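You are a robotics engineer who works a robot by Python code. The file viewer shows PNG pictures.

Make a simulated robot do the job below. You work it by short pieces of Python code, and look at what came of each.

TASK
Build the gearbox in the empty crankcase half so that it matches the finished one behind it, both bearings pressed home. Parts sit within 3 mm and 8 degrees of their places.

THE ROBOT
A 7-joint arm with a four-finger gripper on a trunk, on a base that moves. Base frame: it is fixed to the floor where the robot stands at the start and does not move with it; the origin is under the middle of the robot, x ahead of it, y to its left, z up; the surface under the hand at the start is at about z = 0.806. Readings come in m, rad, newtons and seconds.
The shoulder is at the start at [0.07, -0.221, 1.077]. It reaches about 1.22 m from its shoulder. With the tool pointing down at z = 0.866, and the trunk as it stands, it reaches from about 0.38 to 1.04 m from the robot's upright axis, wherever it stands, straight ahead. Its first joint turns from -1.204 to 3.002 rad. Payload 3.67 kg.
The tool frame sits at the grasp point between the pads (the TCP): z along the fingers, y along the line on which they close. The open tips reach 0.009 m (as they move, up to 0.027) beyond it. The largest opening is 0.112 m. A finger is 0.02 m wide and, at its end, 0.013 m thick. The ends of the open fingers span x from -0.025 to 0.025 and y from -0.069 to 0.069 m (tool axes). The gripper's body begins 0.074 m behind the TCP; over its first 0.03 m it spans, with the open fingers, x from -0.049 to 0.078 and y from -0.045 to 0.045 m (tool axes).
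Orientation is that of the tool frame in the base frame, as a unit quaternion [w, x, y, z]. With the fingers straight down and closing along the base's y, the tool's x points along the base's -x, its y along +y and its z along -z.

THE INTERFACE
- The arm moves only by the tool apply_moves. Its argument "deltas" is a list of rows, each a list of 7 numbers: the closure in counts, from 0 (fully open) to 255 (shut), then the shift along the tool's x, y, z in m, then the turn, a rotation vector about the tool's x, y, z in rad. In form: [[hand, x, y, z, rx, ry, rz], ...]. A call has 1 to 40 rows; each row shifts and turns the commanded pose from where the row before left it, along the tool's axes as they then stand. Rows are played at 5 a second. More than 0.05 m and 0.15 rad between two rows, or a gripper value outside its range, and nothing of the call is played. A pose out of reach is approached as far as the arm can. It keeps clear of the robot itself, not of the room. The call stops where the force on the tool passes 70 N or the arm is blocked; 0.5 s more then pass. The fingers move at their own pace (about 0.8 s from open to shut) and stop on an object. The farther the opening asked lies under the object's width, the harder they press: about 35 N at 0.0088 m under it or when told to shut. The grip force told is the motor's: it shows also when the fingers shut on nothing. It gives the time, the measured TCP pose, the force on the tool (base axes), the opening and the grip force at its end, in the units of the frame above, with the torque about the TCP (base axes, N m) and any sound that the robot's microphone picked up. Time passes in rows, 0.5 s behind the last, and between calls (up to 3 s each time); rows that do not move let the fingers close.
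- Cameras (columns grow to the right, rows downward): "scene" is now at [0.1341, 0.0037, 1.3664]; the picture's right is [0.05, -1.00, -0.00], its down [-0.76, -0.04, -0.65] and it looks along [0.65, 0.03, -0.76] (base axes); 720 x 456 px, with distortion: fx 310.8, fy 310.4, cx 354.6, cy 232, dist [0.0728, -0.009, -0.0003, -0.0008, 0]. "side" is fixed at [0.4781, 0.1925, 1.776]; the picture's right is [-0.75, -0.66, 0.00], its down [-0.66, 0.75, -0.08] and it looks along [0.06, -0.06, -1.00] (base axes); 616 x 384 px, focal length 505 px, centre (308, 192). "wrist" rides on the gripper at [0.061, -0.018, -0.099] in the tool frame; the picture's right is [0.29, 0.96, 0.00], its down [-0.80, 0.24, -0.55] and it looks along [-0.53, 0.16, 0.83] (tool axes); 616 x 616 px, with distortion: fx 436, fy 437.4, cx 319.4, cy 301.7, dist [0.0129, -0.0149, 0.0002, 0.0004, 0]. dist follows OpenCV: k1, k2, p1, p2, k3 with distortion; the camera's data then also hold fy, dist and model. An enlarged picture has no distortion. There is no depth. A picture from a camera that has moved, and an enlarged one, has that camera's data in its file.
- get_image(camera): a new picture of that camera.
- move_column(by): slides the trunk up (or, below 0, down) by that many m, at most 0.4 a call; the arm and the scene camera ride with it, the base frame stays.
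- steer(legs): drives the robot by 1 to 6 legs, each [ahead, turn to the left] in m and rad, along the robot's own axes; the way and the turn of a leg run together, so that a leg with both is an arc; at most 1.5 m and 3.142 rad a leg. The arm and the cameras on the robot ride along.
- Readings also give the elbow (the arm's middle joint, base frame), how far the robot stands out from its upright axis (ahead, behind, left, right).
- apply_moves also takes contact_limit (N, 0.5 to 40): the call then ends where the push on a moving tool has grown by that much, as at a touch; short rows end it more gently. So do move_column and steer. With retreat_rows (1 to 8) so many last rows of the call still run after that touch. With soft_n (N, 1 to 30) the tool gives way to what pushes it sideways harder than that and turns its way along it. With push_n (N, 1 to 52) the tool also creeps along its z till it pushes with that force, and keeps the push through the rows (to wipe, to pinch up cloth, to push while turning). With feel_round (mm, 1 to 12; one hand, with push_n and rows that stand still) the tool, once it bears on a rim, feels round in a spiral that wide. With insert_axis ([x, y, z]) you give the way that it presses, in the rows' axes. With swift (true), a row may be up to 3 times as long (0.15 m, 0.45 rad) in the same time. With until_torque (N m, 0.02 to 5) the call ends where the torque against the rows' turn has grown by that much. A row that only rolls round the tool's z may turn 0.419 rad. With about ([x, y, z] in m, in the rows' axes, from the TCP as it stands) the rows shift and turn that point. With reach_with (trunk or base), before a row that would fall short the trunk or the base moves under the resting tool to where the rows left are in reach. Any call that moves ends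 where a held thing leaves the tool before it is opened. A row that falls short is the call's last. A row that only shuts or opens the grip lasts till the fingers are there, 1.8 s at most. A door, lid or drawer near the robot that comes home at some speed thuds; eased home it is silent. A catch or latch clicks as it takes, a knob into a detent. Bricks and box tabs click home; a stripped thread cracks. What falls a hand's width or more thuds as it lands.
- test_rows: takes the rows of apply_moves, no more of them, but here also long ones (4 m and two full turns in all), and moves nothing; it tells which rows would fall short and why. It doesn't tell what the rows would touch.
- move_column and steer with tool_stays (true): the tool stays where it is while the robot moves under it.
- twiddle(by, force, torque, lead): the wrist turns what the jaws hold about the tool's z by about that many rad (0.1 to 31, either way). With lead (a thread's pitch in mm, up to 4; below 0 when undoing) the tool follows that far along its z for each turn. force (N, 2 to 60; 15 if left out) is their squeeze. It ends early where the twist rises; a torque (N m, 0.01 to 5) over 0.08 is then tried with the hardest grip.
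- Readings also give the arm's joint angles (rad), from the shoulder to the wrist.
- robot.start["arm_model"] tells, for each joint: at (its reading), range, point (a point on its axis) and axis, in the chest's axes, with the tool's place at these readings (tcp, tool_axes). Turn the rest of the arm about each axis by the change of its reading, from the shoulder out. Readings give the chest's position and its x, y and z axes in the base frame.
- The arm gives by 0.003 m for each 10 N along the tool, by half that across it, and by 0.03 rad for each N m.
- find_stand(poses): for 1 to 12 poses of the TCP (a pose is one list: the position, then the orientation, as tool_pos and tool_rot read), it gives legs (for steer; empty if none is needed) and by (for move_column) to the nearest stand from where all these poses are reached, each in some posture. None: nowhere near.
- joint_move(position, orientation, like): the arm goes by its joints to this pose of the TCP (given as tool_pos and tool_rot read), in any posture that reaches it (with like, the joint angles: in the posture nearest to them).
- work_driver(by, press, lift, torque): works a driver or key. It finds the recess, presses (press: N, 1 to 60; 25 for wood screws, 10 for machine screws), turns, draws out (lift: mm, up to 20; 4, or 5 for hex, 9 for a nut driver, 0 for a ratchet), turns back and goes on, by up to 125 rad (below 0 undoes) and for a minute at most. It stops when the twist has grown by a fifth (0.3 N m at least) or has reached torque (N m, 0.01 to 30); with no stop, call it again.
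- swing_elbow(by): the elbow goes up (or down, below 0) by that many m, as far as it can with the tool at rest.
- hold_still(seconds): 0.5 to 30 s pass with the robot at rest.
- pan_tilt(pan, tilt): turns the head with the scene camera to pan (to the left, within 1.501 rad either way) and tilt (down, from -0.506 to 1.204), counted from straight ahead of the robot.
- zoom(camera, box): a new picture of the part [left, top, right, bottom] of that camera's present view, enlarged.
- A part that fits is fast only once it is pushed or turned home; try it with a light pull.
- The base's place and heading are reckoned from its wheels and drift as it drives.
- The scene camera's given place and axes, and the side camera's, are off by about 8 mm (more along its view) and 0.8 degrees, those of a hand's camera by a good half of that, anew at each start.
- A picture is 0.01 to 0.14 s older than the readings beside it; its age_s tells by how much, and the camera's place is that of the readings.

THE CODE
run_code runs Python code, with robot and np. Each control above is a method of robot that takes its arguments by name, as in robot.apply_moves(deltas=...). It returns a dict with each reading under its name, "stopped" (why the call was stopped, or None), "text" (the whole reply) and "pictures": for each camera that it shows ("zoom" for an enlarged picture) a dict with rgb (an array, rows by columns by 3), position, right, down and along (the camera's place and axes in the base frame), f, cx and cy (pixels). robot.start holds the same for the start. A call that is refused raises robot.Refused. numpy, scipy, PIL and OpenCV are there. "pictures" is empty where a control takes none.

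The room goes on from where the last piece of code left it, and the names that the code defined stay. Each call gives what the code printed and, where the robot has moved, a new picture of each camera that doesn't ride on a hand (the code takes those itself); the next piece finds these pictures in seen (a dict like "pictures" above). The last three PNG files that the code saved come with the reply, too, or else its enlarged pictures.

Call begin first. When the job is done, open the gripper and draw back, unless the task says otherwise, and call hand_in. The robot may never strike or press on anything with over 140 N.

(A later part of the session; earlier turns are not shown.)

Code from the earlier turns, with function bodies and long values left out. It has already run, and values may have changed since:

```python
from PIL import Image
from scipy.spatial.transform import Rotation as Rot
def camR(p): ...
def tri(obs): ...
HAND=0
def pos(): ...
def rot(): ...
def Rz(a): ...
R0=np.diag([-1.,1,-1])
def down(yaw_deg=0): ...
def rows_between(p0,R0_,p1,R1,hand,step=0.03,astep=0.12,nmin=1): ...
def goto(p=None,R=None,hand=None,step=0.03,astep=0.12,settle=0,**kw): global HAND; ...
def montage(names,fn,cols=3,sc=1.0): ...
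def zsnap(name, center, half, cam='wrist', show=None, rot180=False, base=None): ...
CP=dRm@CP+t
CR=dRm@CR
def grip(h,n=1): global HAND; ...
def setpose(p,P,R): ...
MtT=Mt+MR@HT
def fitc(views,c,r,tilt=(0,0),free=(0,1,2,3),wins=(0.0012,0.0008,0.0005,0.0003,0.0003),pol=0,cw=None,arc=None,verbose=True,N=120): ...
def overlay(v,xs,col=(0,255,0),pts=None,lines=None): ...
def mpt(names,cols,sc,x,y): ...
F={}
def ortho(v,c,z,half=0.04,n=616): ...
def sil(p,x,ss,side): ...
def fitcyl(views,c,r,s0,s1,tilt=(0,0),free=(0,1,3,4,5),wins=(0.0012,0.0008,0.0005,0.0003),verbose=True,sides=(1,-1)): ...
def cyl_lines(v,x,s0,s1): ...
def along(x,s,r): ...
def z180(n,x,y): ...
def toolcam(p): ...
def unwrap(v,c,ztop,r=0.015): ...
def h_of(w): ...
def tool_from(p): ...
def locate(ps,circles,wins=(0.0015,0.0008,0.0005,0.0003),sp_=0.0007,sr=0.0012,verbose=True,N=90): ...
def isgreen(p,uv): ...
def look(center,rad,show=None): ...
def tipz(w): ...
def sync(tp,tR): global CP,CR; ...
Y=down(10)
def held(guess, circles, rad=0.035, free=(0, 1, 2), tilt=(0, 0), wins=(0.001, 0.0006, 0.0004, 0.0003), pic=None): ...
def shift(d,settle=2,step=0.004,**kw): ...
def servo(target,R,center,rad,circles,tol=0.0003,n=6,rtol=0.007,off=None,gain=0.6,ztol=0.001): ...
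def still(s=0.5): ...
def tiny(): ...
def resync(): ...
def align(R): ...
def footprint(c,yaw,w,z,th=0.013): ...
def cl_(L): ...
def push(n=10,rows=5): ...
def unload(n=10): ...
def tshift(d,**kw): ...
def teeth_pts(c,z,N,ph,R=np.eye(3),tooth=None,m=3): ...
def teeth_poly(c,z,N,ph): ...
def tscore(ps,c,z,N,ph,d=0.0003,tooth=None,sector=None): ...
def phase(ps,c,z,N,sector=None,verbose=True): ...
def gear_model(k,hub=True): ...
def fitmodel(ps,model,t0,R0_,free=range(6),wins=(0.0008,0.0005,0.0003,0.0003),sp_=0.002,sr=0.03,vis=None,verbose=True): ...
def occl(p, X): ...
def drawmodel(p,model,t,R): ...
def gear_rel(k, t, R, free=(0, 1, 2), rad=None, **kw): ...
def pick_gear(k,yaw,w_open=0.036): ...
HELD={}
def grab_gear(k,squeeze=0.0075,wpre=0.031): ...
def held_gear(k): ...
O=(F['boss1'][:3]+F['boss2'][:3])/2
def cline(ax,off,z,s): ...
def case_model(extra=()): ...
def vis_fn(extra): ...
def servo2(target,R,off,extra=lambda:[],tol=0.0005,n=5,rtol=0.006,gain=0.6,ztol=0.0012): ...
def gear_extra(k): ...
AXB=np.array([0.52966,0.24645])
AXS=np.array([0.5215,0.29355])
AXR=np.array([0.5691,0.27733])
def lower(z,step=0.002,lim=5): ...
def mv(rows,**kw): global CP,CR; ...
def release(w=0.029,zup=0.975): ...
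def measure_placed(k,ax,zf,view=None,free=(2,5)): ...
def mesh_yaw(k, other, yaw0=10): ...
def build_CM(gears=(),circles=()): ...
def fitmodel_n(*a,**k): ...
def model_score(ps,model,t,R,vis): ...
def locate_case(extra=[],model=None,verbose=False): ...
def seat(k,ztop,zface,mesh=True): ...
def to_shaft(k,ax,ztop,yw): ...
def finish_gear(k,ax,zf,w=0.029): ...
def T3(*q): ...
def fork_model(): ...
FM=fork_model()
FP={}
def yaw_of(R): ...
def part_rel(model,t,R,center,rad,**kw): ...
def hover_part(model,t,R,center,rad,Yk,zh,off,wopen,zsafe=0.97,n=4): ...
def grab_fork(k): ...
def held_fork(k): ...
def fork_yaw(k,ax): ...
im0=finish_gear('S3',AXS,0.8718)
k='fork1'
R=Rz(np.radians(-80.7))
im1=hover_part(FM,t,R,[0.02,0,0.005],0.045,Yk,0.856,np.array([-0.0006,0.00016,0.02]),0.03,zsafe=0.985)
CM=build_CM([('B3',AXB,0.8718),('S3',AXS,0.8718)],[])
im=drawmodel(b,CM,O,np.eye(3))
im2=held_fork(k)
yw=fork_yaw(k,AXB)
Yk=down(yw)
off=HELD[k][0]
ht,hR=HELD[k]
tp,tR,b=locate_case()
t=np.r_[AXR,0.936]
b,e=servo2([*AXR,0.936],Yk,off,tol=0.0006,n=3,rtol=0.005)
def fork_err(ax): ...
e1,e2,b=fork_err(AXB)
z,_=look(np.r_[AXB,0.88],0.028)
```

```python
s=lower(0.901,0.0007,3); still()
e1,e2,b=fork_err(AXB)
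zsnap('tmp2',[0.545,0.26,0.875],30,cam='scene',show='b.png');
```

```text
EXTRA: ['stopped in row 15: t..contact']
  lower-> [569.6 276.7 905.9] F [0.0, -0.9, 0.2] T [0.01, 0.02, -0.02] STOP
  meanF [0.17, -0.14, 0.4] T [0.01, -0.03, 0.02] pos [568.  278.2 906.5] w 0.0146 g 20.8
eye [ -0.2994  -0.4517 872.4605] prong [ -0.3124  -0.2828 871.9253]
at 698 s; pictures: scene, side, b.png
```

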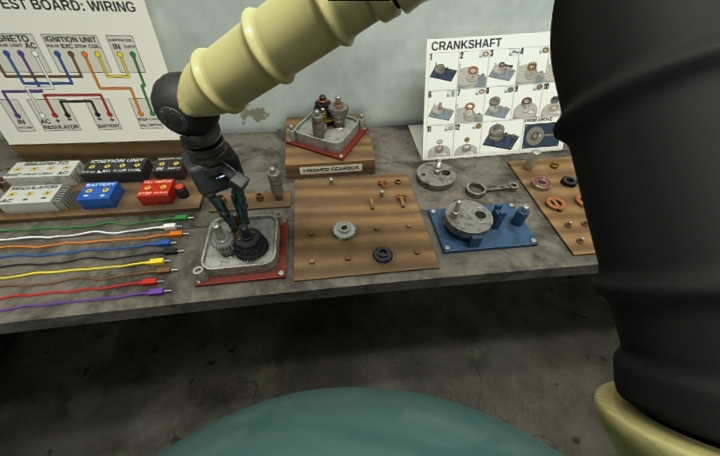

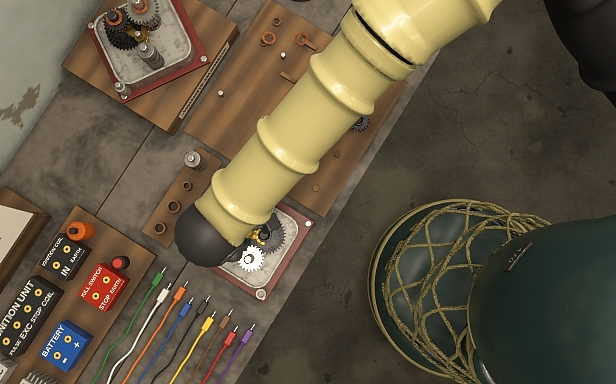

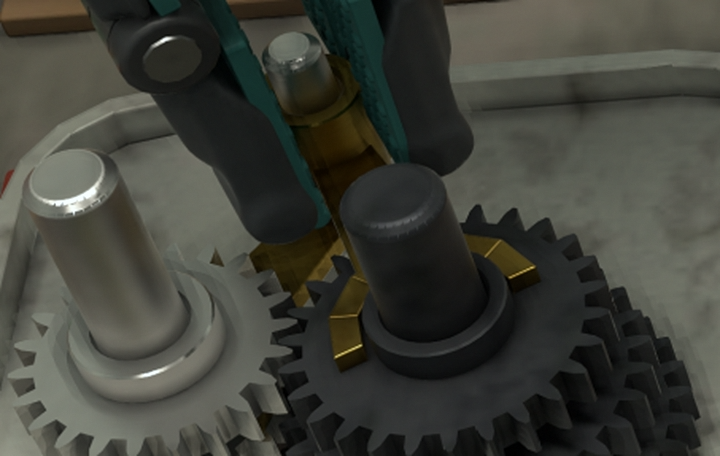

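```python
release(0.022,0.98)
k='B4'; goto([0.56,0.15,0.98],Y); im1=pick_gear(k,10); im2=grab_gear(k)
Image.fromarray(im2).resize((400,400)).save('a.png')
im0,e=to_shaft(k,AXB,0.9065,10)
assert np.linalg.norm(e[:2])<0.0012
ok=seat(k,0.9065,0.8868); print(ok)
zsnap('tmp2',[*AXB,0.88],35,cam='scene',show='b.png');
```

```text
err [-3.01  1.67  1.  ] [-1.7 -0.2 -5.4]
  err [-0.48 -0.11  0.37] [-1.  -0.8 -5.9]
EXTRA: ['stopped in row 10: t..contact']
  touch [545.2 -32.5 841.5]
  before grip [-0.69 -0.77 27.42]
  meanF [-0.19, -0.13, 0.46] T [0.0, -0.01, 0.03] pos [545.5 -32.2 841.3] w 0.0215 g 27.9
  gripped [-0.42  0.13 27.  ]
  meanF [0.0, -0.16, -0.97] T [0.01, 0.0, -0.06] pos [547.1 -33.4 883.9] w 0.0215 g 27.3
   fit t [546.47 -33.67 856.13] d [ 0.11  0.03 -0.18] drot deg [-0.6   0.82  0.23] inl 69 / 103
  held [-0.53  0.14 27.18] axis [-0.83  0.47]
   loc [6.53, [-0.4, 0.7, 0.5], 6.59, [-0.3, 0.7, 0.5], 6.52, [-0.4, 0.7, 0.5], 6.52, [-0.4, 0.7, 0.5], 6.56, [-0.4, 0.7, 0.6]]
  servo err mm [-1.28  1.64  0.46] mrad [ 3.3 -3.5  2.7] | vs reading [ 0.5 -1.2 -1.2]
  servo err mm [-0.62 -0.32  0.9 ] mrad [ 3.4 -4.6  2.6] | vs reading [-0.1 -0.   0.4]
  servo err mm [ 0.17 -0.21  0.26] mrad [ 3.5 -3.9  2.3] | vs reading [-0.4 -1.   0. ]
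  lower-> [528.1 248.3 929.7] F [-0.3, -1.3, -0.3] T [-0.05, 0.02, -0.02] 
  lower-> [528.7 248.1 925.6] F [-0.1, -1.4, 0.1] T [-0.04, -0.04, -0.01] 
EXTRA: ['stopped in row 17: t..contact']
  lower-> [528.  246.6 912.7] F [0.4, -0.5, 1.1] T [-0.02, -0.01, 0.02] STOP
  meanF [-0.07, -0.51, 0.6] T [-0.04, -0.01, 0.01] pos [528.  246.6 912.7] w 0.0215 g 26.9
  face z by reading 885.5, wanted 886.8
True
at 736 s; pictures: scene, side, a.png, b.png
```

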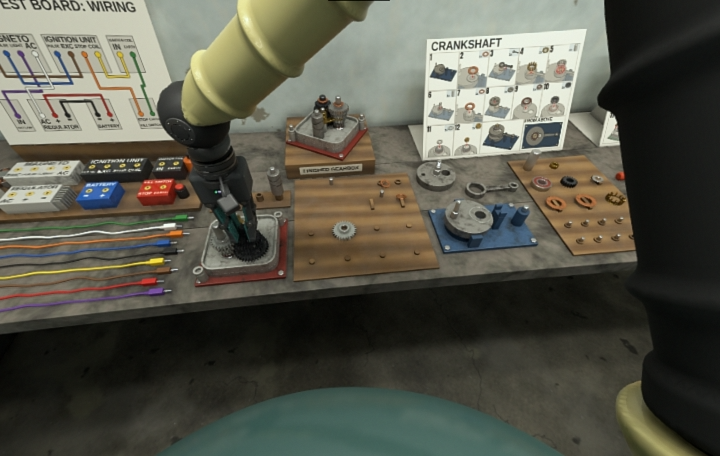

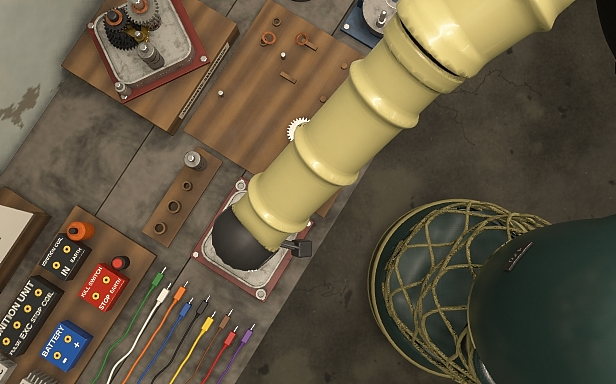

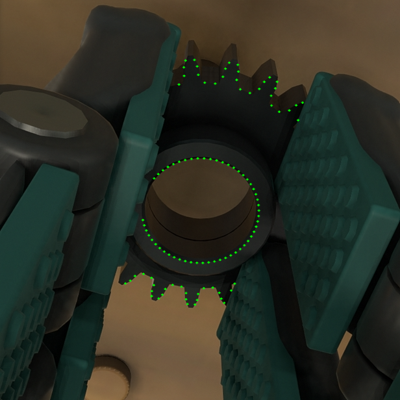

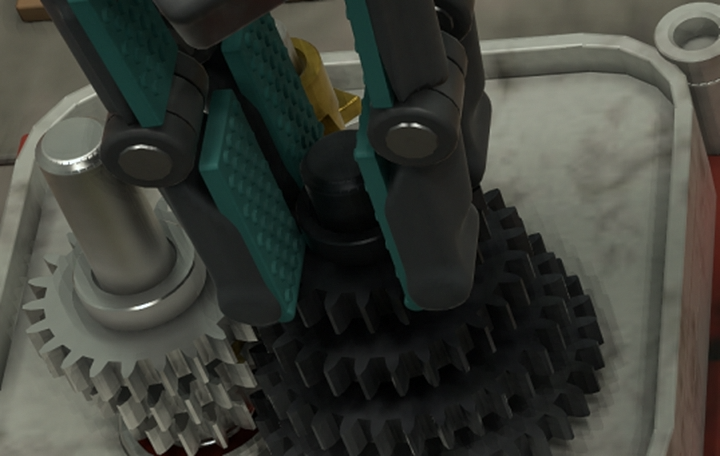

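```python
im0=finish_gear('B4',AXB,0.8866)
k='S4'; goto([0.59,0.15,0.98],Y); im1=pick_gear(k,10); im2=grab_gear(k); yw=mesh_yaw('S4','B4'); print(yw)
montage([im0,im2],'a.png',2,0.6)
CM=build_CM([('B4',AXB,0.8866),('S3',AXS,0.8718)],[])
im0,e=to_shaft(k,AXS,0.9165,yw)
assert np.linalg.norm(e[:2])<0.0012
ok=seat(k,0.9165,0.8866); print(ok)
zsnap('tmp2',[*AXS,0.88],35,cam='scene',show='b.png');
```

```text
predicted phase 5.45
   fit t [529.3  246.84 886.6 ] d [-0.36  0.39  0.  ] drot deg [0.   0.   0.17] inl 67 / 161
  measured phase 5.62
  err [-2.27 -1.28 -0.08] [-6.5 -2.6  1.4]
  err [-0.76  0.    0.16] [ 1.4 -3.   0.3]
  err [-0.69 -0.1   0.12] [ 1.5 -3.1  0.2]
  err [0.08 0.18 0.43] [ 0.9 -2.8  0.5]
EXTRA: ['stopped in row 9: th..contact']
  touch [612.7  56.2 841. ]
  before grip [-0.56 -0.05 27.43]
  meanF [-0.08, -0.06, 0.39] T [-0.01, -0.02, -0.01] pos [612.5  56.2 841. ] w 0.0217 g 27.2
  gripped [-0.6   0.21 27.46]
  meanF [-0.19, 0.18, -1.49] T [-0.05, -0.04, -0.01] pos [611.2  55.8 882.6] w 0.0217 g 27.8
   fit t [612.29  55.84 855.61] d [-0.02 -0.03 -0.03] drot deg [0.18 0.47 0.01] inl 62 / 114
  held [-0.58  0.18 27.49] axis [-0.21 -0.26]
9.848975970166233
   loc [6.9, [-0.6, -0.0, -0.2], 6.93, [-0.6, 0.1, -0.4], 6.89, [-0.6, -0.0, -0.2], 6.93, [-0.6, 0.1, -0.4], 6.89, [-0.6, -0.0, -0.2]]
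  servo err mm [-0.08  0.72 -0.54] mrad [-1.7 -1.8 -2.7] | vs reading [ 0.7 -0.4  0.3]
  servo err mm [-0.05  0.81 -0.63] mrad [-1.9 -1.7 -2.7] | vs reading [ 0.8 -0.4  0.4]
  servo err mm [ 0.47 -0.04 -1.52] mrad [-1.5 -2.3 -2.5] | vs reading [-0.4 -0.4  0.7]
  servo err mm [ 0.39 -0.18  0.14] mrad [-2.5 -1.4 -2.8] | vs reading [ 0.8 -1.   0.4]
  lower-> [522.1 294.  940.5] F [-0.4, -0.5, -1.2] T [-0.01, -0.04, 0.0] 
  lower-> [522.6 293.7 925.4] F [-0.3, 0.0, -0.8] T [-0.02, 0.02, -0.03] 
EXTRA: ['stopped in row 18: t..contact']
  lower-> [521.2 293.9 914.4] F [-0.5, 0.3, 0.0] T [0.03, 0.04, 0.01] STOP
  meanF [-0.31, 0.22, 0.93] T [0.01, 0.07, -0.03] pos [521.2 293.9 914.4] w 0.0217 g 27.4
  face z by reading 886.9, wanted 886.6
True
at 777 s; pictures: scene, side, a.png, b.png
```

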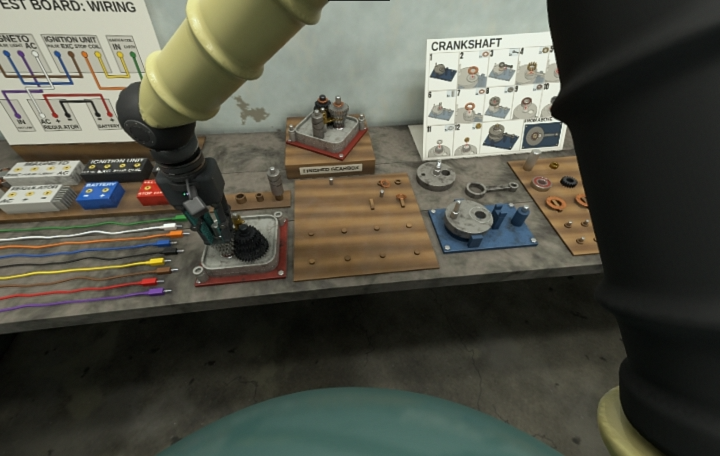

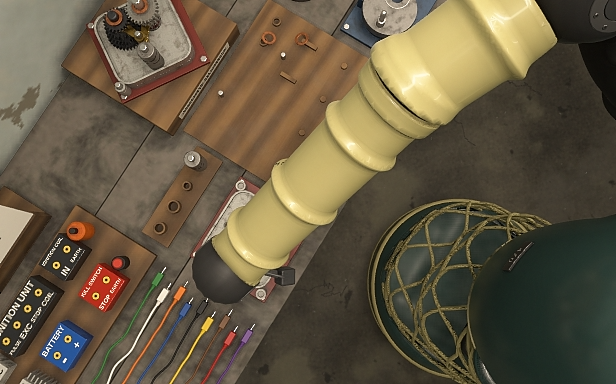

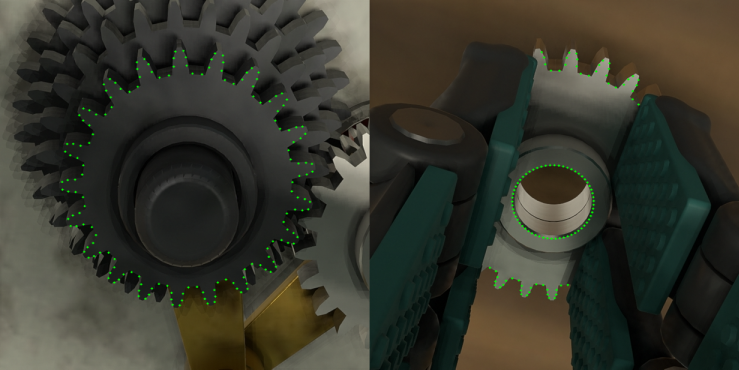

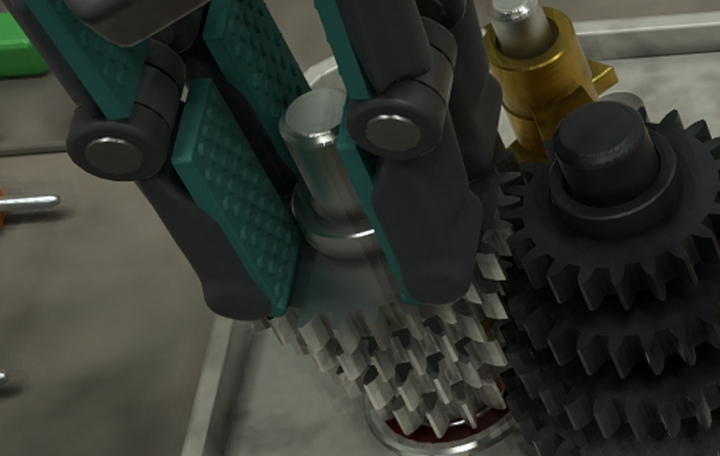

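```python
im0=finish_gear('S4',AXS,0.8866)
DOFF=np.array([0.0140,0.00015,0.019]); Y100=down(100)
def hover_dowel(k):
    c=F[k].copy(); c[2]=0.8257; c[3]=0.0041; t=c[:3]-Y100@DOFF
    goto([0.66,0.12,0.98],down(55),hand=h_of(0.024)); goto([t[0],t[1],0.96],Y100); goto([t[0],t[1],0.862],step=0.012,settle=2,contact_limit=6)
    z=servo([c[0],c[1],0.861],Y100,c,0.025,[(c,-1)],off=DOFF,tol=0.0008,n=3)
    return overlay(z,[c]),c
im1,c=hover_dowel('dow2'); montage([im0,im1],'a.png',2,0.7)
```

```text
predicted phase 12.92
   fit t [522.13 293.59 886.6 ] d [0.63 0.04 0.  ] drot deg [0.   0.   0.15] inl 111 / 213
  measured phase 13.06
  servo err mm [-2.06 -0.07 -1.88] mrad [-3.3 -0.6  4.9] | vs reading [-1.3 -1.5 -0.5]
  servo err mm [-0.01 -0.02  0.74] mrad [-2.8  0.4  4.7] | vs reading [ 0.1 -0.4  0.5]
at 793 s; pictures: scene, side, a.png
```

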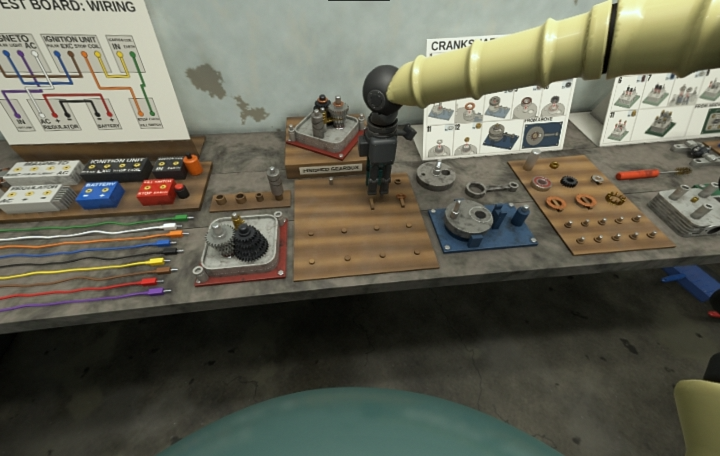

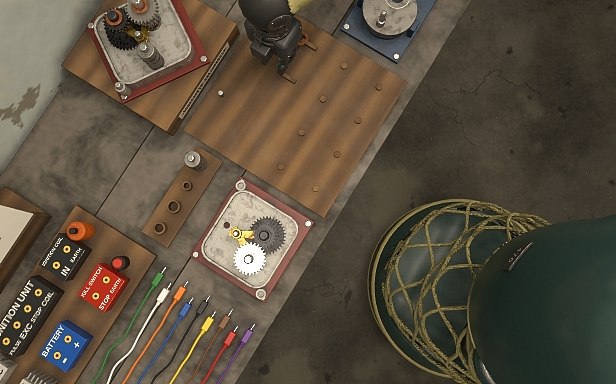

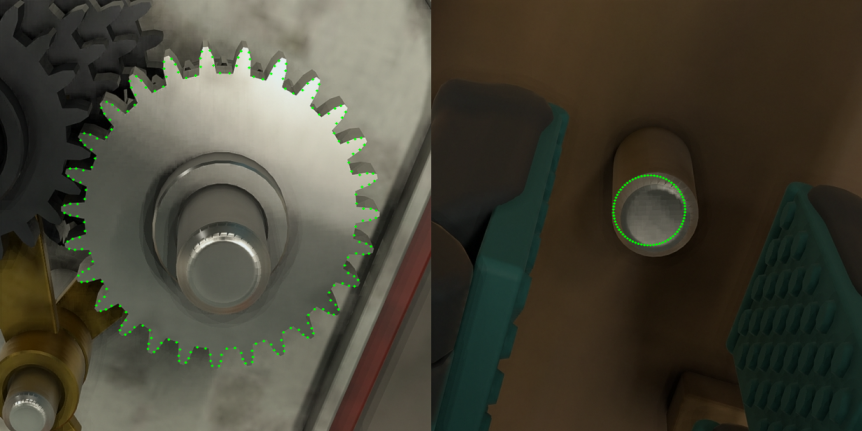

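```python
def dowel_model(dirc,L=0.020,r=0.005,ch=0.0012):
    a0=np.arctan2(dirc[1],dirc[0]); P_=[];T_=[]
    for a in a0+np.radians(np.linspace(0,360,40,endpoint=False)): P_.append([r*np.cos(a),r*np.sin(a),-ch]); T_.append([-np.sin(a),np.cos(a),0])
    for a in a0+np.radians(np.linspace(-70,70,14)): P_.append([r*np.cos(a),r*np.sin(a),-L+ch]); T_.append([-np.sin(a),np.cos(a),0])
    for s in(1,-1):
        a=a0+s*np.radians(84)
        for z_ in np.linspace(-L+0.002,-0.002,14): P_.append([r*np.cos(a),r*np.sin(a),z_]); T_.append([0,0,1])
    return np.array(P_),np.array(T_,float)
def dowel_rel(t,free=(0,1),R=np.eye(3)):
    z,b=look(t-[0,0,0.008],0.02); tp,tR=tool_from(z); M=dowel_model(R.T@(z['position']-t)); res=[]
    for d in([0,0,0],[.0008,0,0],[-.0008,0,0],[0,.0008,0],[0,-.0008,0]):
        t2,R2=fitmodel([z],M,t+d,R,free=free,wins=(.0008,.0005,.0003,.0002),verbose=False); res.append((model_score([z],M,t2,R2,lambda p,X:np.ones(len(X),bool)),t2,R2))
    s,t2,R2=max(res,key=lambda a:a[0]); rel=tR.T@(t2-tp); print('  dowel in tool',np.round(rel*1000,2),'axis',np.round(np.degrees((tR.T@R2)[:2,2]),2))
    return rel,drawmodel(z,M,t2,R2)
rel,im0=dowel_rel(c[:3])
d=rel-DOFF; d[2]=0; tshift(d*0.6,settle=0)
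r=goto([CP[0],CP[1],0.8445],step=0.002,settle=2,contact_limit=2.5); print(np.round(pos()*1000,1))
rel,im1=dowel_rel(c[:3]); montage([im0,im1],'a.png',2,0.7)
```

```text
dowel in tool [13.41  1.13 34.41] axis [-0.14 -0.05]
[736.8 -17.8 842.8]
  dowel in tool [14.72  0.8  17.37] axis [-0.13 -0.01]
at 796 s; pictures: scene, side, a.png
```

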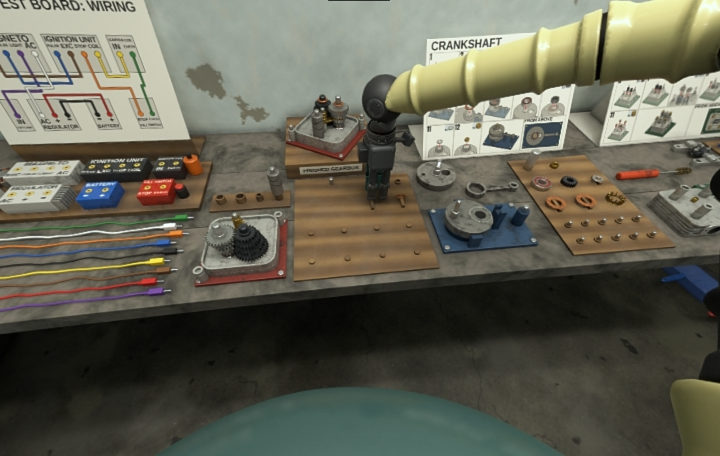

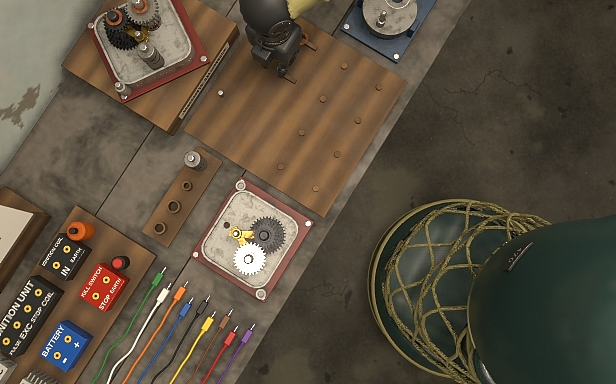

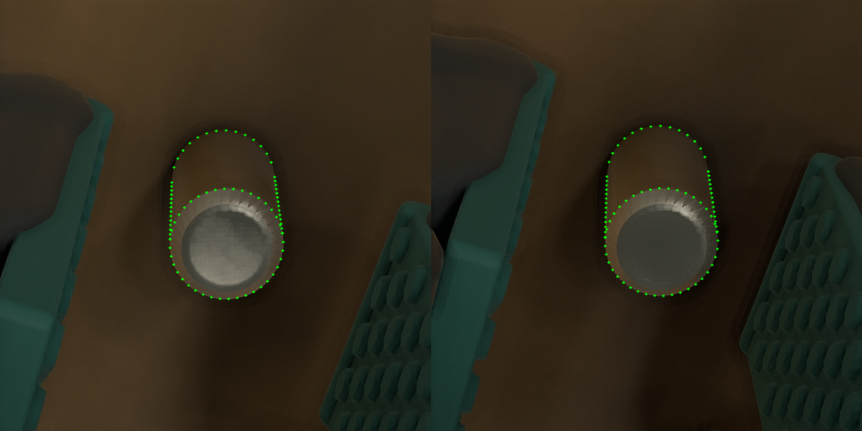

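```python
tshift([0,0.0005,-0.0007],settle=1)
def grab_dowel(c):
    grip(h_of(0.016),1); grip(h_of(0.012),1); grip(h_of(0.004),3); still()
    rel,im=dowel_rel(c[:3])
    shift([0,0,0.01],step=0.003,settle=0); shift([0,0,0.03],step=0.01,settle=1); still()
    rel2,im=dowel_rel(pos()+rot()@rel,free=(0,1))
    return np.r_[rel2[:2],rel[2]],im,rel2
rel,im,rel2=grab_dowel(c); Image.fromarray(im).resize((450,450)).save('a.png')
zsnap('tmp2',pos()-[0,0,0.025],22,cam='scene',show='b.png');
```

```text
meanF [0.07, -0.25, -0.07] T [-0.02, -0.01, 0.0] pos [736.1 -16.7 844.1] w 0.01 g 24.5
  dowel in tool [14.33  0.22 18.5 ] axis [-0.11 -0.57]
  meanF [-0.03, -0.01, -0.06] T [-0.01, 0.04, 0.0] pos [737.  -16.9 884.1] w 0.01 g 23.5
  dowel in tool [12.36 -0.12 18.96] axis [-0.15 -0.5 ]
at 802 s; pictures: scene, side, a.png, b.png
```

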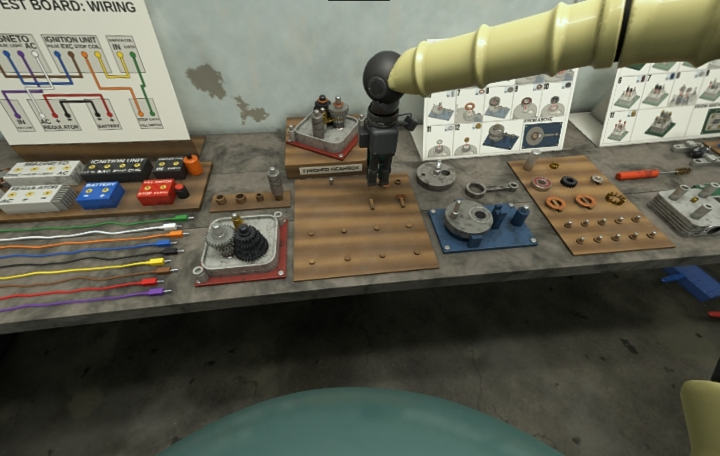

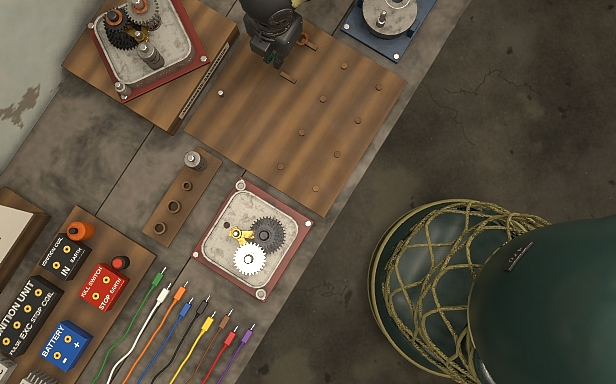

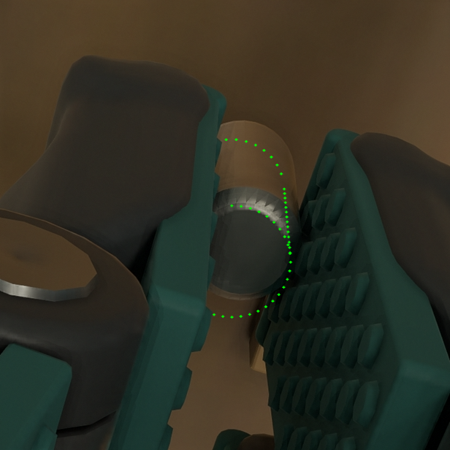

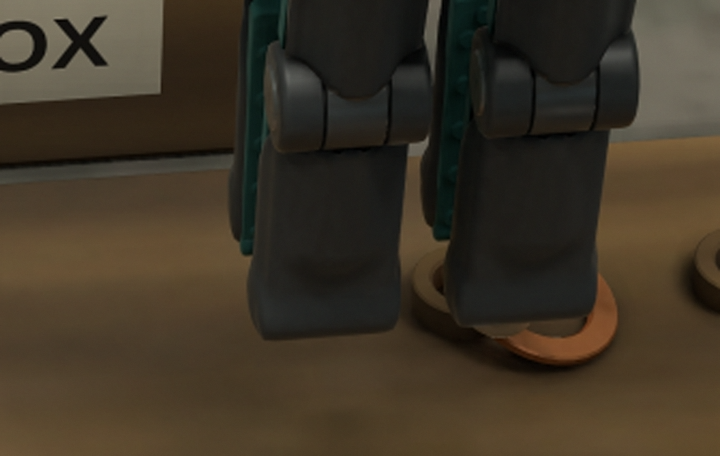

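```python
def dowel_held(rel):
    z,b=look(pos()+rot()@(rel+[0,0,0.008]),0.02); q=toolcam(z); q.pop('fi',None); M=dowel_model(R0.T@(MtT-rel))
    t2,R2=fitmodel([q],M,np.array(rel),R0,free=(0,1),wins=(.0005,.0003,.0002)); return t2,drawmodel(q,M,t2,R2)
rel,im0=dowel_held(np.array([0.0143,0.0002,0.0185]))
def to_boss(bk,rel,Yk):
    T=F[bk]; off=rel+[0,0,0.02]; t=T[:3]-Yk@off; zc=0.8412+off[2]
    resync(); goto([CP[0],CP[1],0.975]); goto([0.64,0.14,0.975],Yk); goto([t[0],t[1],0.975],Yk); goto([t[0],t[1],zc+0.012],step=0.01,settle=2,contact_limit=4)
    LMb=[F[bk],F[bk+'i']]
    z=servo([T[0],T[1],zc+0.011],Yk,T[:3],0.03,LMb,off=off,tol=0.001,n=2); ima=overlay(z,LMb)
    goto([CP[0],CP[1],zc+0.004],step=0.003,settle=2)
    z=servo([T[0],T[1],zc+0.004],Yk,T[:3],0.03,LMb,off=off,tol=0.00045,n=6); return ima,overlay(z,LMb)
ima,imb=to_boss('boss1',rel,Y100); montage([im0,ima,imb],'a.png',3,0.7)
```

```text
fit t [14.34  0.27 18.5 ] d [0.04 0.07 0.  ] drot deg [0. 0. 0.] inl 25 / 39
  servo err mm [0.19 0.19 1.01] mrad [ 6.  -2.9  4.8] | vs reading [ 1.4 -1.  -1.4]
  servo err mm [-0.5   0.54 -0.54] mrad [ 6.7 -2.6  5.4] | vs reading [ 0.5 -0.9  0.2]
  servo err mm [-0.87  0.94 -0.35] mrad [ 6.2 -2.1  5.9] | vs reading [-0.3 -0.4 -0.1]
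  servo err mm [ 1.   -0.09  0.2 ] mrad [ 5.3 -1.7  4.6] | vs reading [ 0.2 -0.8 -1.2]
  servo err mm [-0.45  0.35  0.02] mrad [ 6.4 -2.2  5.7] | vs reading [ 1.3 -1.5 -0.2]
  servo err mm [-0.42  0.33  0.08] mrad [ 6.4 -2.2  5.7] | vs reading [ 1.3 -1.4 -0.3]
  servo err mm [-0.43  0.32  0.09] mrad [ 6.4 -2.2  5.7] | vs reading [ 1.3 -1.4 -0.3]
  servo err mm [-0.43  0.34  0.09] mrad [ 6.4 -2.2  5.7] | vs reading [ 1.3 -1.4 -0.3]
at 815 s; pictures: scene, side, a.png
```

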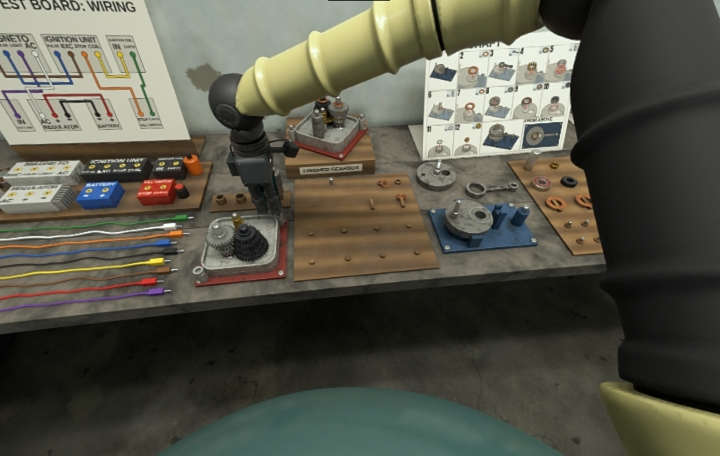

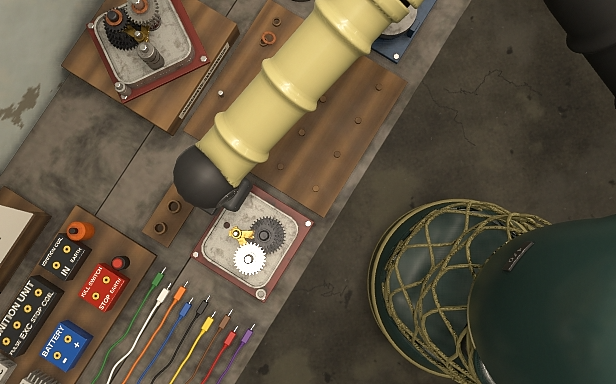

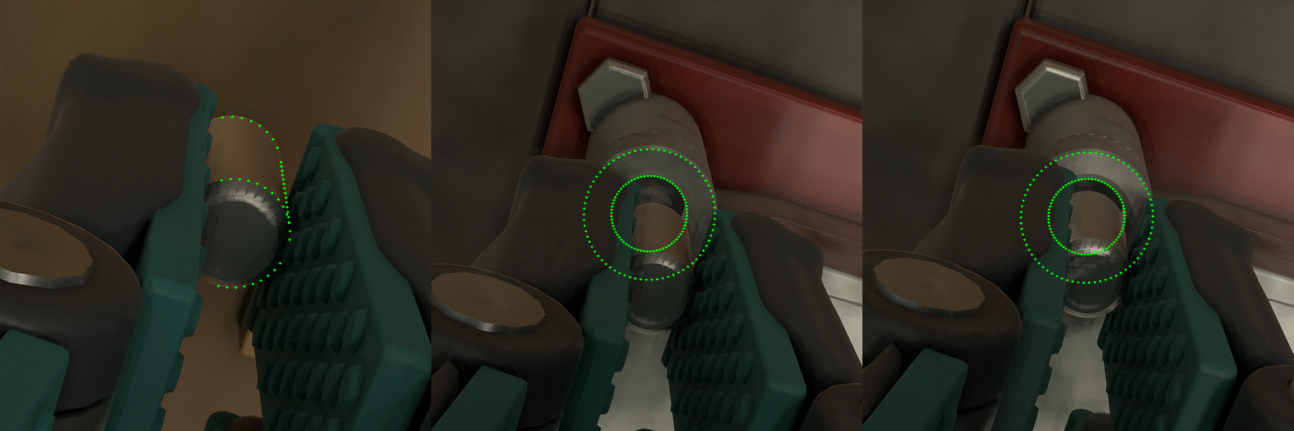

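```python
s=lower(0.867,0.0007,5); still(); print('dowel top',(pos()+rot()@rel)*1000)
z,b=look(F['boss1'][:3],0.03); Image.fromarray(z['rgb']).resize((450,450)).save('a.png')
```

```text
EXTRA: ['stopped in row 23: t..contact']
  lower-> [624.7 226.  870.3] F [0.5, -0.4, 0.4] T [0.03, 0.01, 0.02] STOP
  meanF [0.52, 0.38, 0.82] T [-0.03, 0.0, 0.03] pos [624.7 226.  870.3] w 0.01 g 23.0
dowel top [626.7985 211.7124 851.8787]
at 821 s; pictures: scene, side, a.png
```

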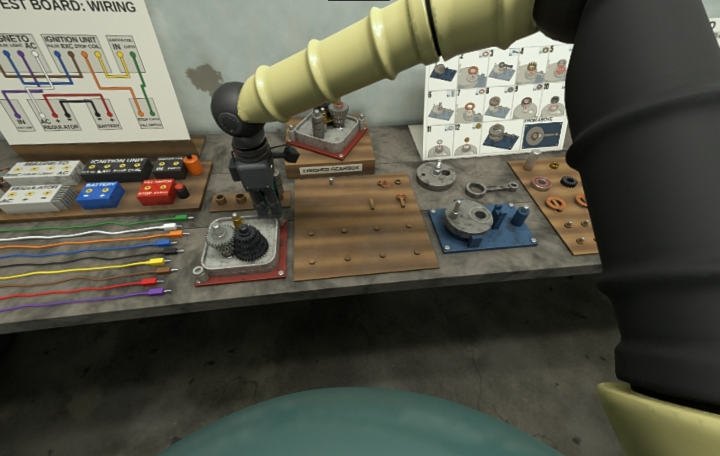

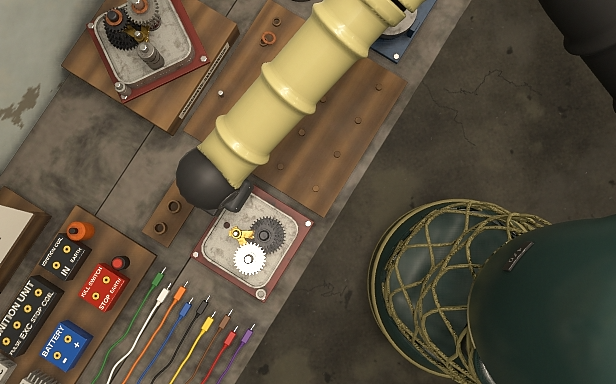

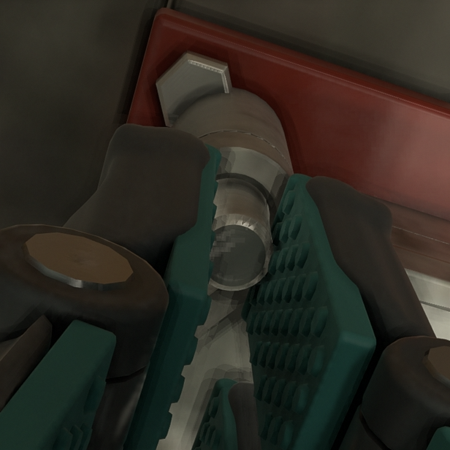

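```python
release(0.022,0.975)
def hover_dowel(k):
    c=F[k].copy(); c[2]=0.8257; t=c[:3]-Y100@DOFF
    goto([0.66,0.13,0.975],Y100,hand=h_of(0.024)); goto([t[0],t[1],0.96],Y100); goto([t[0],t[1],0.862],step=0.012,settle=2,contact_limit=6)
    for i in range(3):
        resync(); rel,im=dowel_rel(c[:3]); d=rel-DOFF; d[2]=0
        er=Rot.from_matrix(Y100@rot().T).as_rotvec(); print('  rot err',np.round(er*1000,1))
        if np.linalg.norm(d)<0.0007: break
        goto(CP+CR@d*0.75,Rot.from_rotvec(er*(0.6 if np.linalg.norm(er[:2])>0.005 else 0)).as_matrix()@CR,settle=2)
    return im,c
im0,c=hover_dowel('dow1')
r=goto([CP[0],CP[1],0.8447],step=0.002,settle=2,contact_limit=2.5); print(np.round(pos()*1000,1))
rel,im1=dowel_rel(c[:3]); montage([im0,im1],'a.png',2,0.6)
```

```text
dowel in tool [14.51 -0.1  34.5 ] axis [0.02 0.12]
  rot err [ 1.5 -1.3 -5.3]
[775.5 119.5 844.5]
  dowel in tool [15.29 -0.16 18.16] axis [-0.02  0.05]
at 837 s; pictures: scene, side, a.png
```

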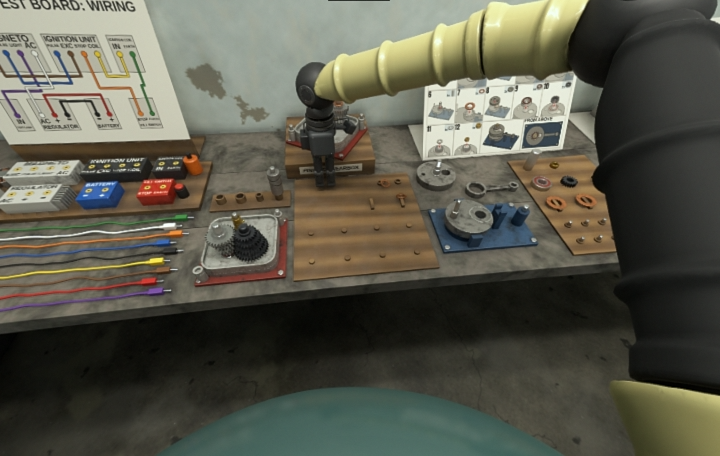

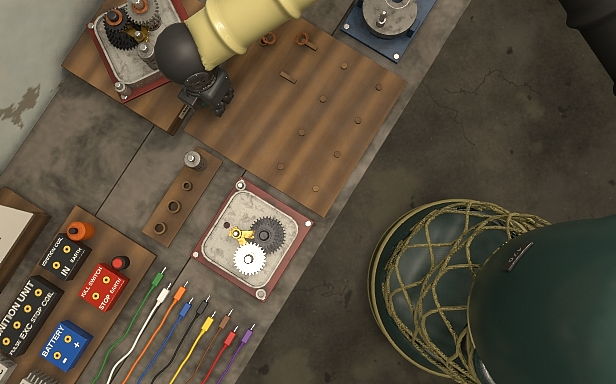

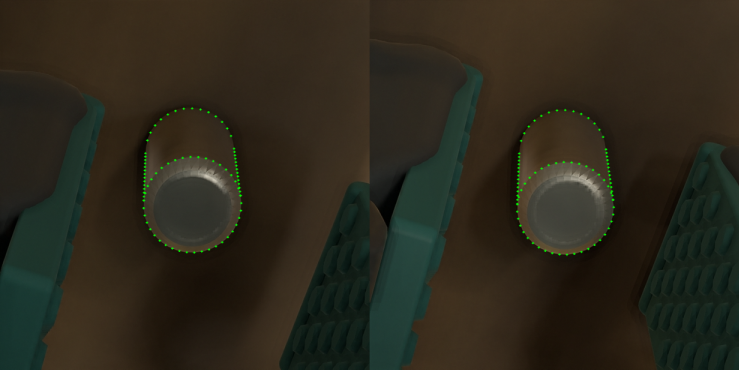

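```python
grip(h_of(0.016),1); grip(h_of(0.012),1); grip(h_of(0.004),3); still()
rz=(rot().T@(c[:3]-pos()))[2]; print(rz)
shift([0,0,0.01],step=0.003,settle=0); shift([0,0,0.03],step=0.01,settle=1)
rel,im0=dowel_held(np.array([rel[0],0.0002,(rel[2]+rz)/2]))
t=F['boss2'][:3]-Y100@(rel+[0,0,0.02])
rows=rows_between(CP,CR,np.array([0.64,0.14,0.975]),Y100,HAND,0.1,0.3); rows+=rows_between(np.array([0.64,0.14,0.975]),Y100,np.array([t[0],t[1],0.975]),Y100,HAND,0.1,0.3)+rows_between(np.array([t[0],t[1],0.975]),Y100,np.array([t[0],t[1],0.868]),Y100,HAND,0.1,0.3)
tx=robot.test_rows(deltas=rows)['text']; print(tx); assert 'every row' in tx
ima,imb=to_boss('boss2',rel,Y100); montage([im0,ima,imb],'a.png',3,0.7)
```

```text
meanF [-0.04, 0.21, -0.03] T [0.01, -0.03, -0.03] pos [777.4 118.3 844.5] w 0.0101 g 18.4
0.018798137262663606
   fit t [15.17 -0.06 18.48] d [-0.12 -0.26  0.  ] drot deg [0. 0. 0.] inl 25 / 27
every row is in reach
  servo err mm [ 0.27  1.47 -0.74] mrad [-0.5 -3.5 -5.3] | vs reading [-0.2 -0.4  0.3]
  servo err mm [-0.25 -0.05 -0.07] mrad [-0.6 -2.9 -5. ] | vs reading [-0.5 -1.2  0.2]
  servo err mm [-1.16  0.46 -0.48] mrad [-0.  -2.  -4.7] | vs reading [ 0.2 -1.2  0.5]
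  servo err mm [-0.33 -0.56  0.45] mrad [ 0.3 -2.7 -3.8] | vs reading [ 0.4 -1.5  0.2]
  servo err mm [-0.24 -0.62  0.46] mrad [ 0.3 -2.7 -3.8] | vs reading [ 0.4 -1.5  0.3]
  servo err mm [-0.27 -0.62  0.47] mrad [ 0.3 -2.7 -3.8] | vs reading [ 0.3 -1.5  0.3]
  servo err mm [0.46 0.46 0.58] mrad [ 0.6 -2.7 -4.3] | vs reading [-0.4 -1.3 -0.7]
  servo err mm [ 0.22 -0.1   0.28] mrad [ 0.6 -2.8 -4.3] | vs reading [-0.5 -1.3 -0.6]
at 856 s; pictures: scene, side, a.png
```

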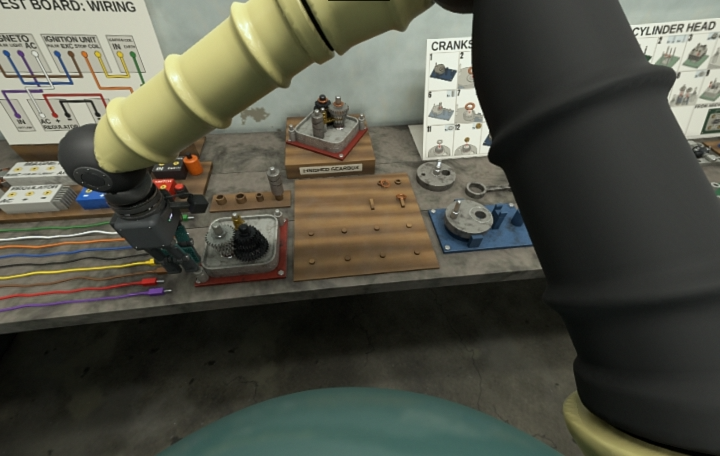

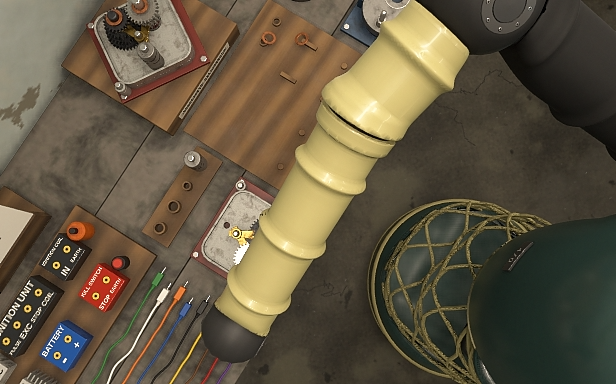

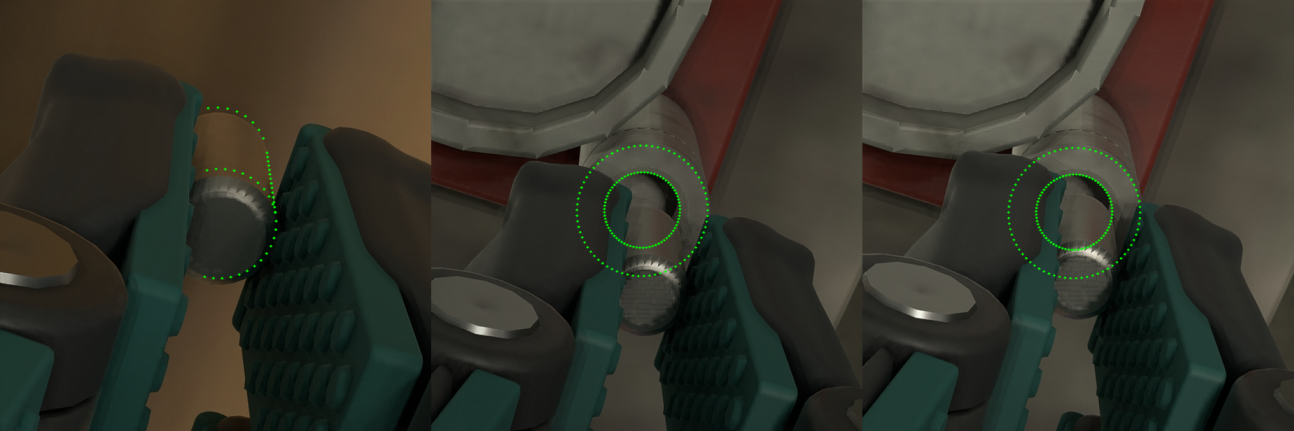

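```python
tshift([0.0004,0,0],settle=0)
s=lower(0.867,0.0007,5); still(); print('dowel top',(pos()+rot()@rel)*1000)
z,b=look(F['boss2'][:3],0.03); Image.fromarray(z['rgb']).resize((400,400)).save('a.png')
```

```text
EXTRA: ['stopped in row 20: t..contact']
  lower-> [462.9 348.7 871.2] F [-1.2, -1.1, 1.8] T [-0.02, -0.01, 0.0] STOP
  meanF [-0.12, -0.26, 1.65] T [-0.03, 0.03, -0.03] pos [462.9 348.7 871.2] w 0.0101 g 18.4
dowel top [465.6447 333.7516 852.7409]
at 862 s; pictures: scene, side, a.png
```

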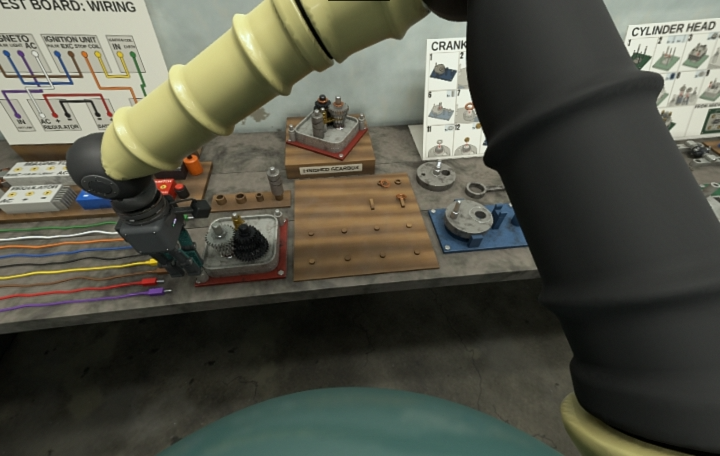

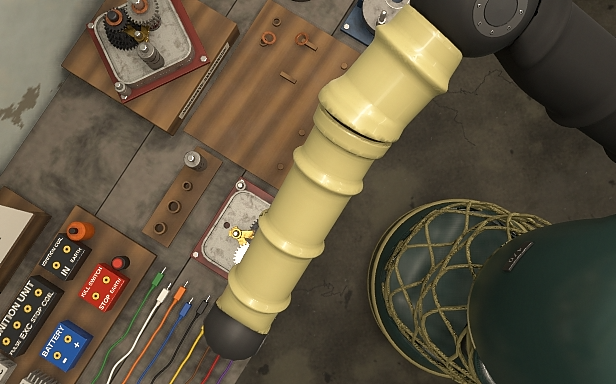

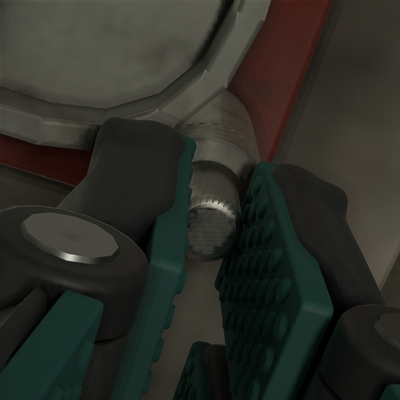

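```python
release(0.022,0.98)
goto([0.62,0.12,0.98],down(55),hand=0); 
nm=['a3_wash1','a4_wash1','a5_wash1','a3_dow2','a3_wash2','a4_wash2','a5_wash2','a2_dow1']
cr=tri([mpt(nm,4,.7,*q) for q in[(265,247),(719,163),(1040,250)]]); print(cr)
F['ring1']=fitc(nm[:3],cr,0.008,wins=(.001,.0005,.0003))
def washer_model(dirc,th=0.002):
    # silhouette edges seen from direction dirc (in the washer frame); origin at mid thickness
    a0=np.arctan2(dirc[1],dirc[0]); P_=[];T_=[]
    for a in np.radians(np.arange(0,360,6)):
        near=np.cos(a-a0)>0; e=np.array([np.cos(a),np.sin(a),0]); t=[-np.sin(a),np.cos(a),0]; h=th/2-0.0004
        P_.append(e*0.014+[0,0,-h if near else h]); T_.append(t); P_.append(e*0.0088+[0,0,h if near else -h]); T_.append(t)
    return np.array(P_),np.array(T_)
WP={}
for k,vs,tl in(('wash1',nm[:3],(17,-4)),('wash2',nm[4:7],(-1.6,20.5))):
    x=(F[k]+F[k+'i'])/2; R=Rot.from_rotvec([x[4],x[5],0]).as_matrix(); WP[k]=(x[:3],R); n=R[:,2]
    print(k,x[:3]*1000,'normal',n,'tilt',np.degrees(np.arccos(n[2])),'low side azimuth',np.degrees(np.arctan2(n[1],n[0])))
t,R=WP['wash1']; az=np.arctan2(R[1,2],R[0,2]); print('ring in slope frame',Rz(-az)@(F['ring1'][:3]-t)*1000)
ims=[]
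for k,v in(('wash1','a5_wash1'),('wash2','a3_wash2')):
    t,R=WP[k]; az=np.degrees(np.arctan2(R[1,2],R[0,2])); ims.append(overlay(v,[F['ring1']],lines=footprint(t,az,0.0265,0.810)))
montage(ims,'a.png',2,0.8)
```

```text
[ 0.7899 -0.03    0.8107]
   c [789.8  -30.16 811.35] d 17.68 tilt [0. 0.] med res 0.079 n 304
wash1 [786.607  -42.4008 810.7632] normal [-0.0698 -0.2951  0.9529] tilt 17.654449666292553 low side azimuth -103.3010056377815
wash2 [736.9316 -83.4218 811.6109] normal [0.35   0.0281 0.9363] tilt 20.557693535006475 low side azimuth 4.584784591165485
ring in slope frame [-12.6446   0.2956   0.5897]
at 871 s; pictures: scene, side, a.png
```

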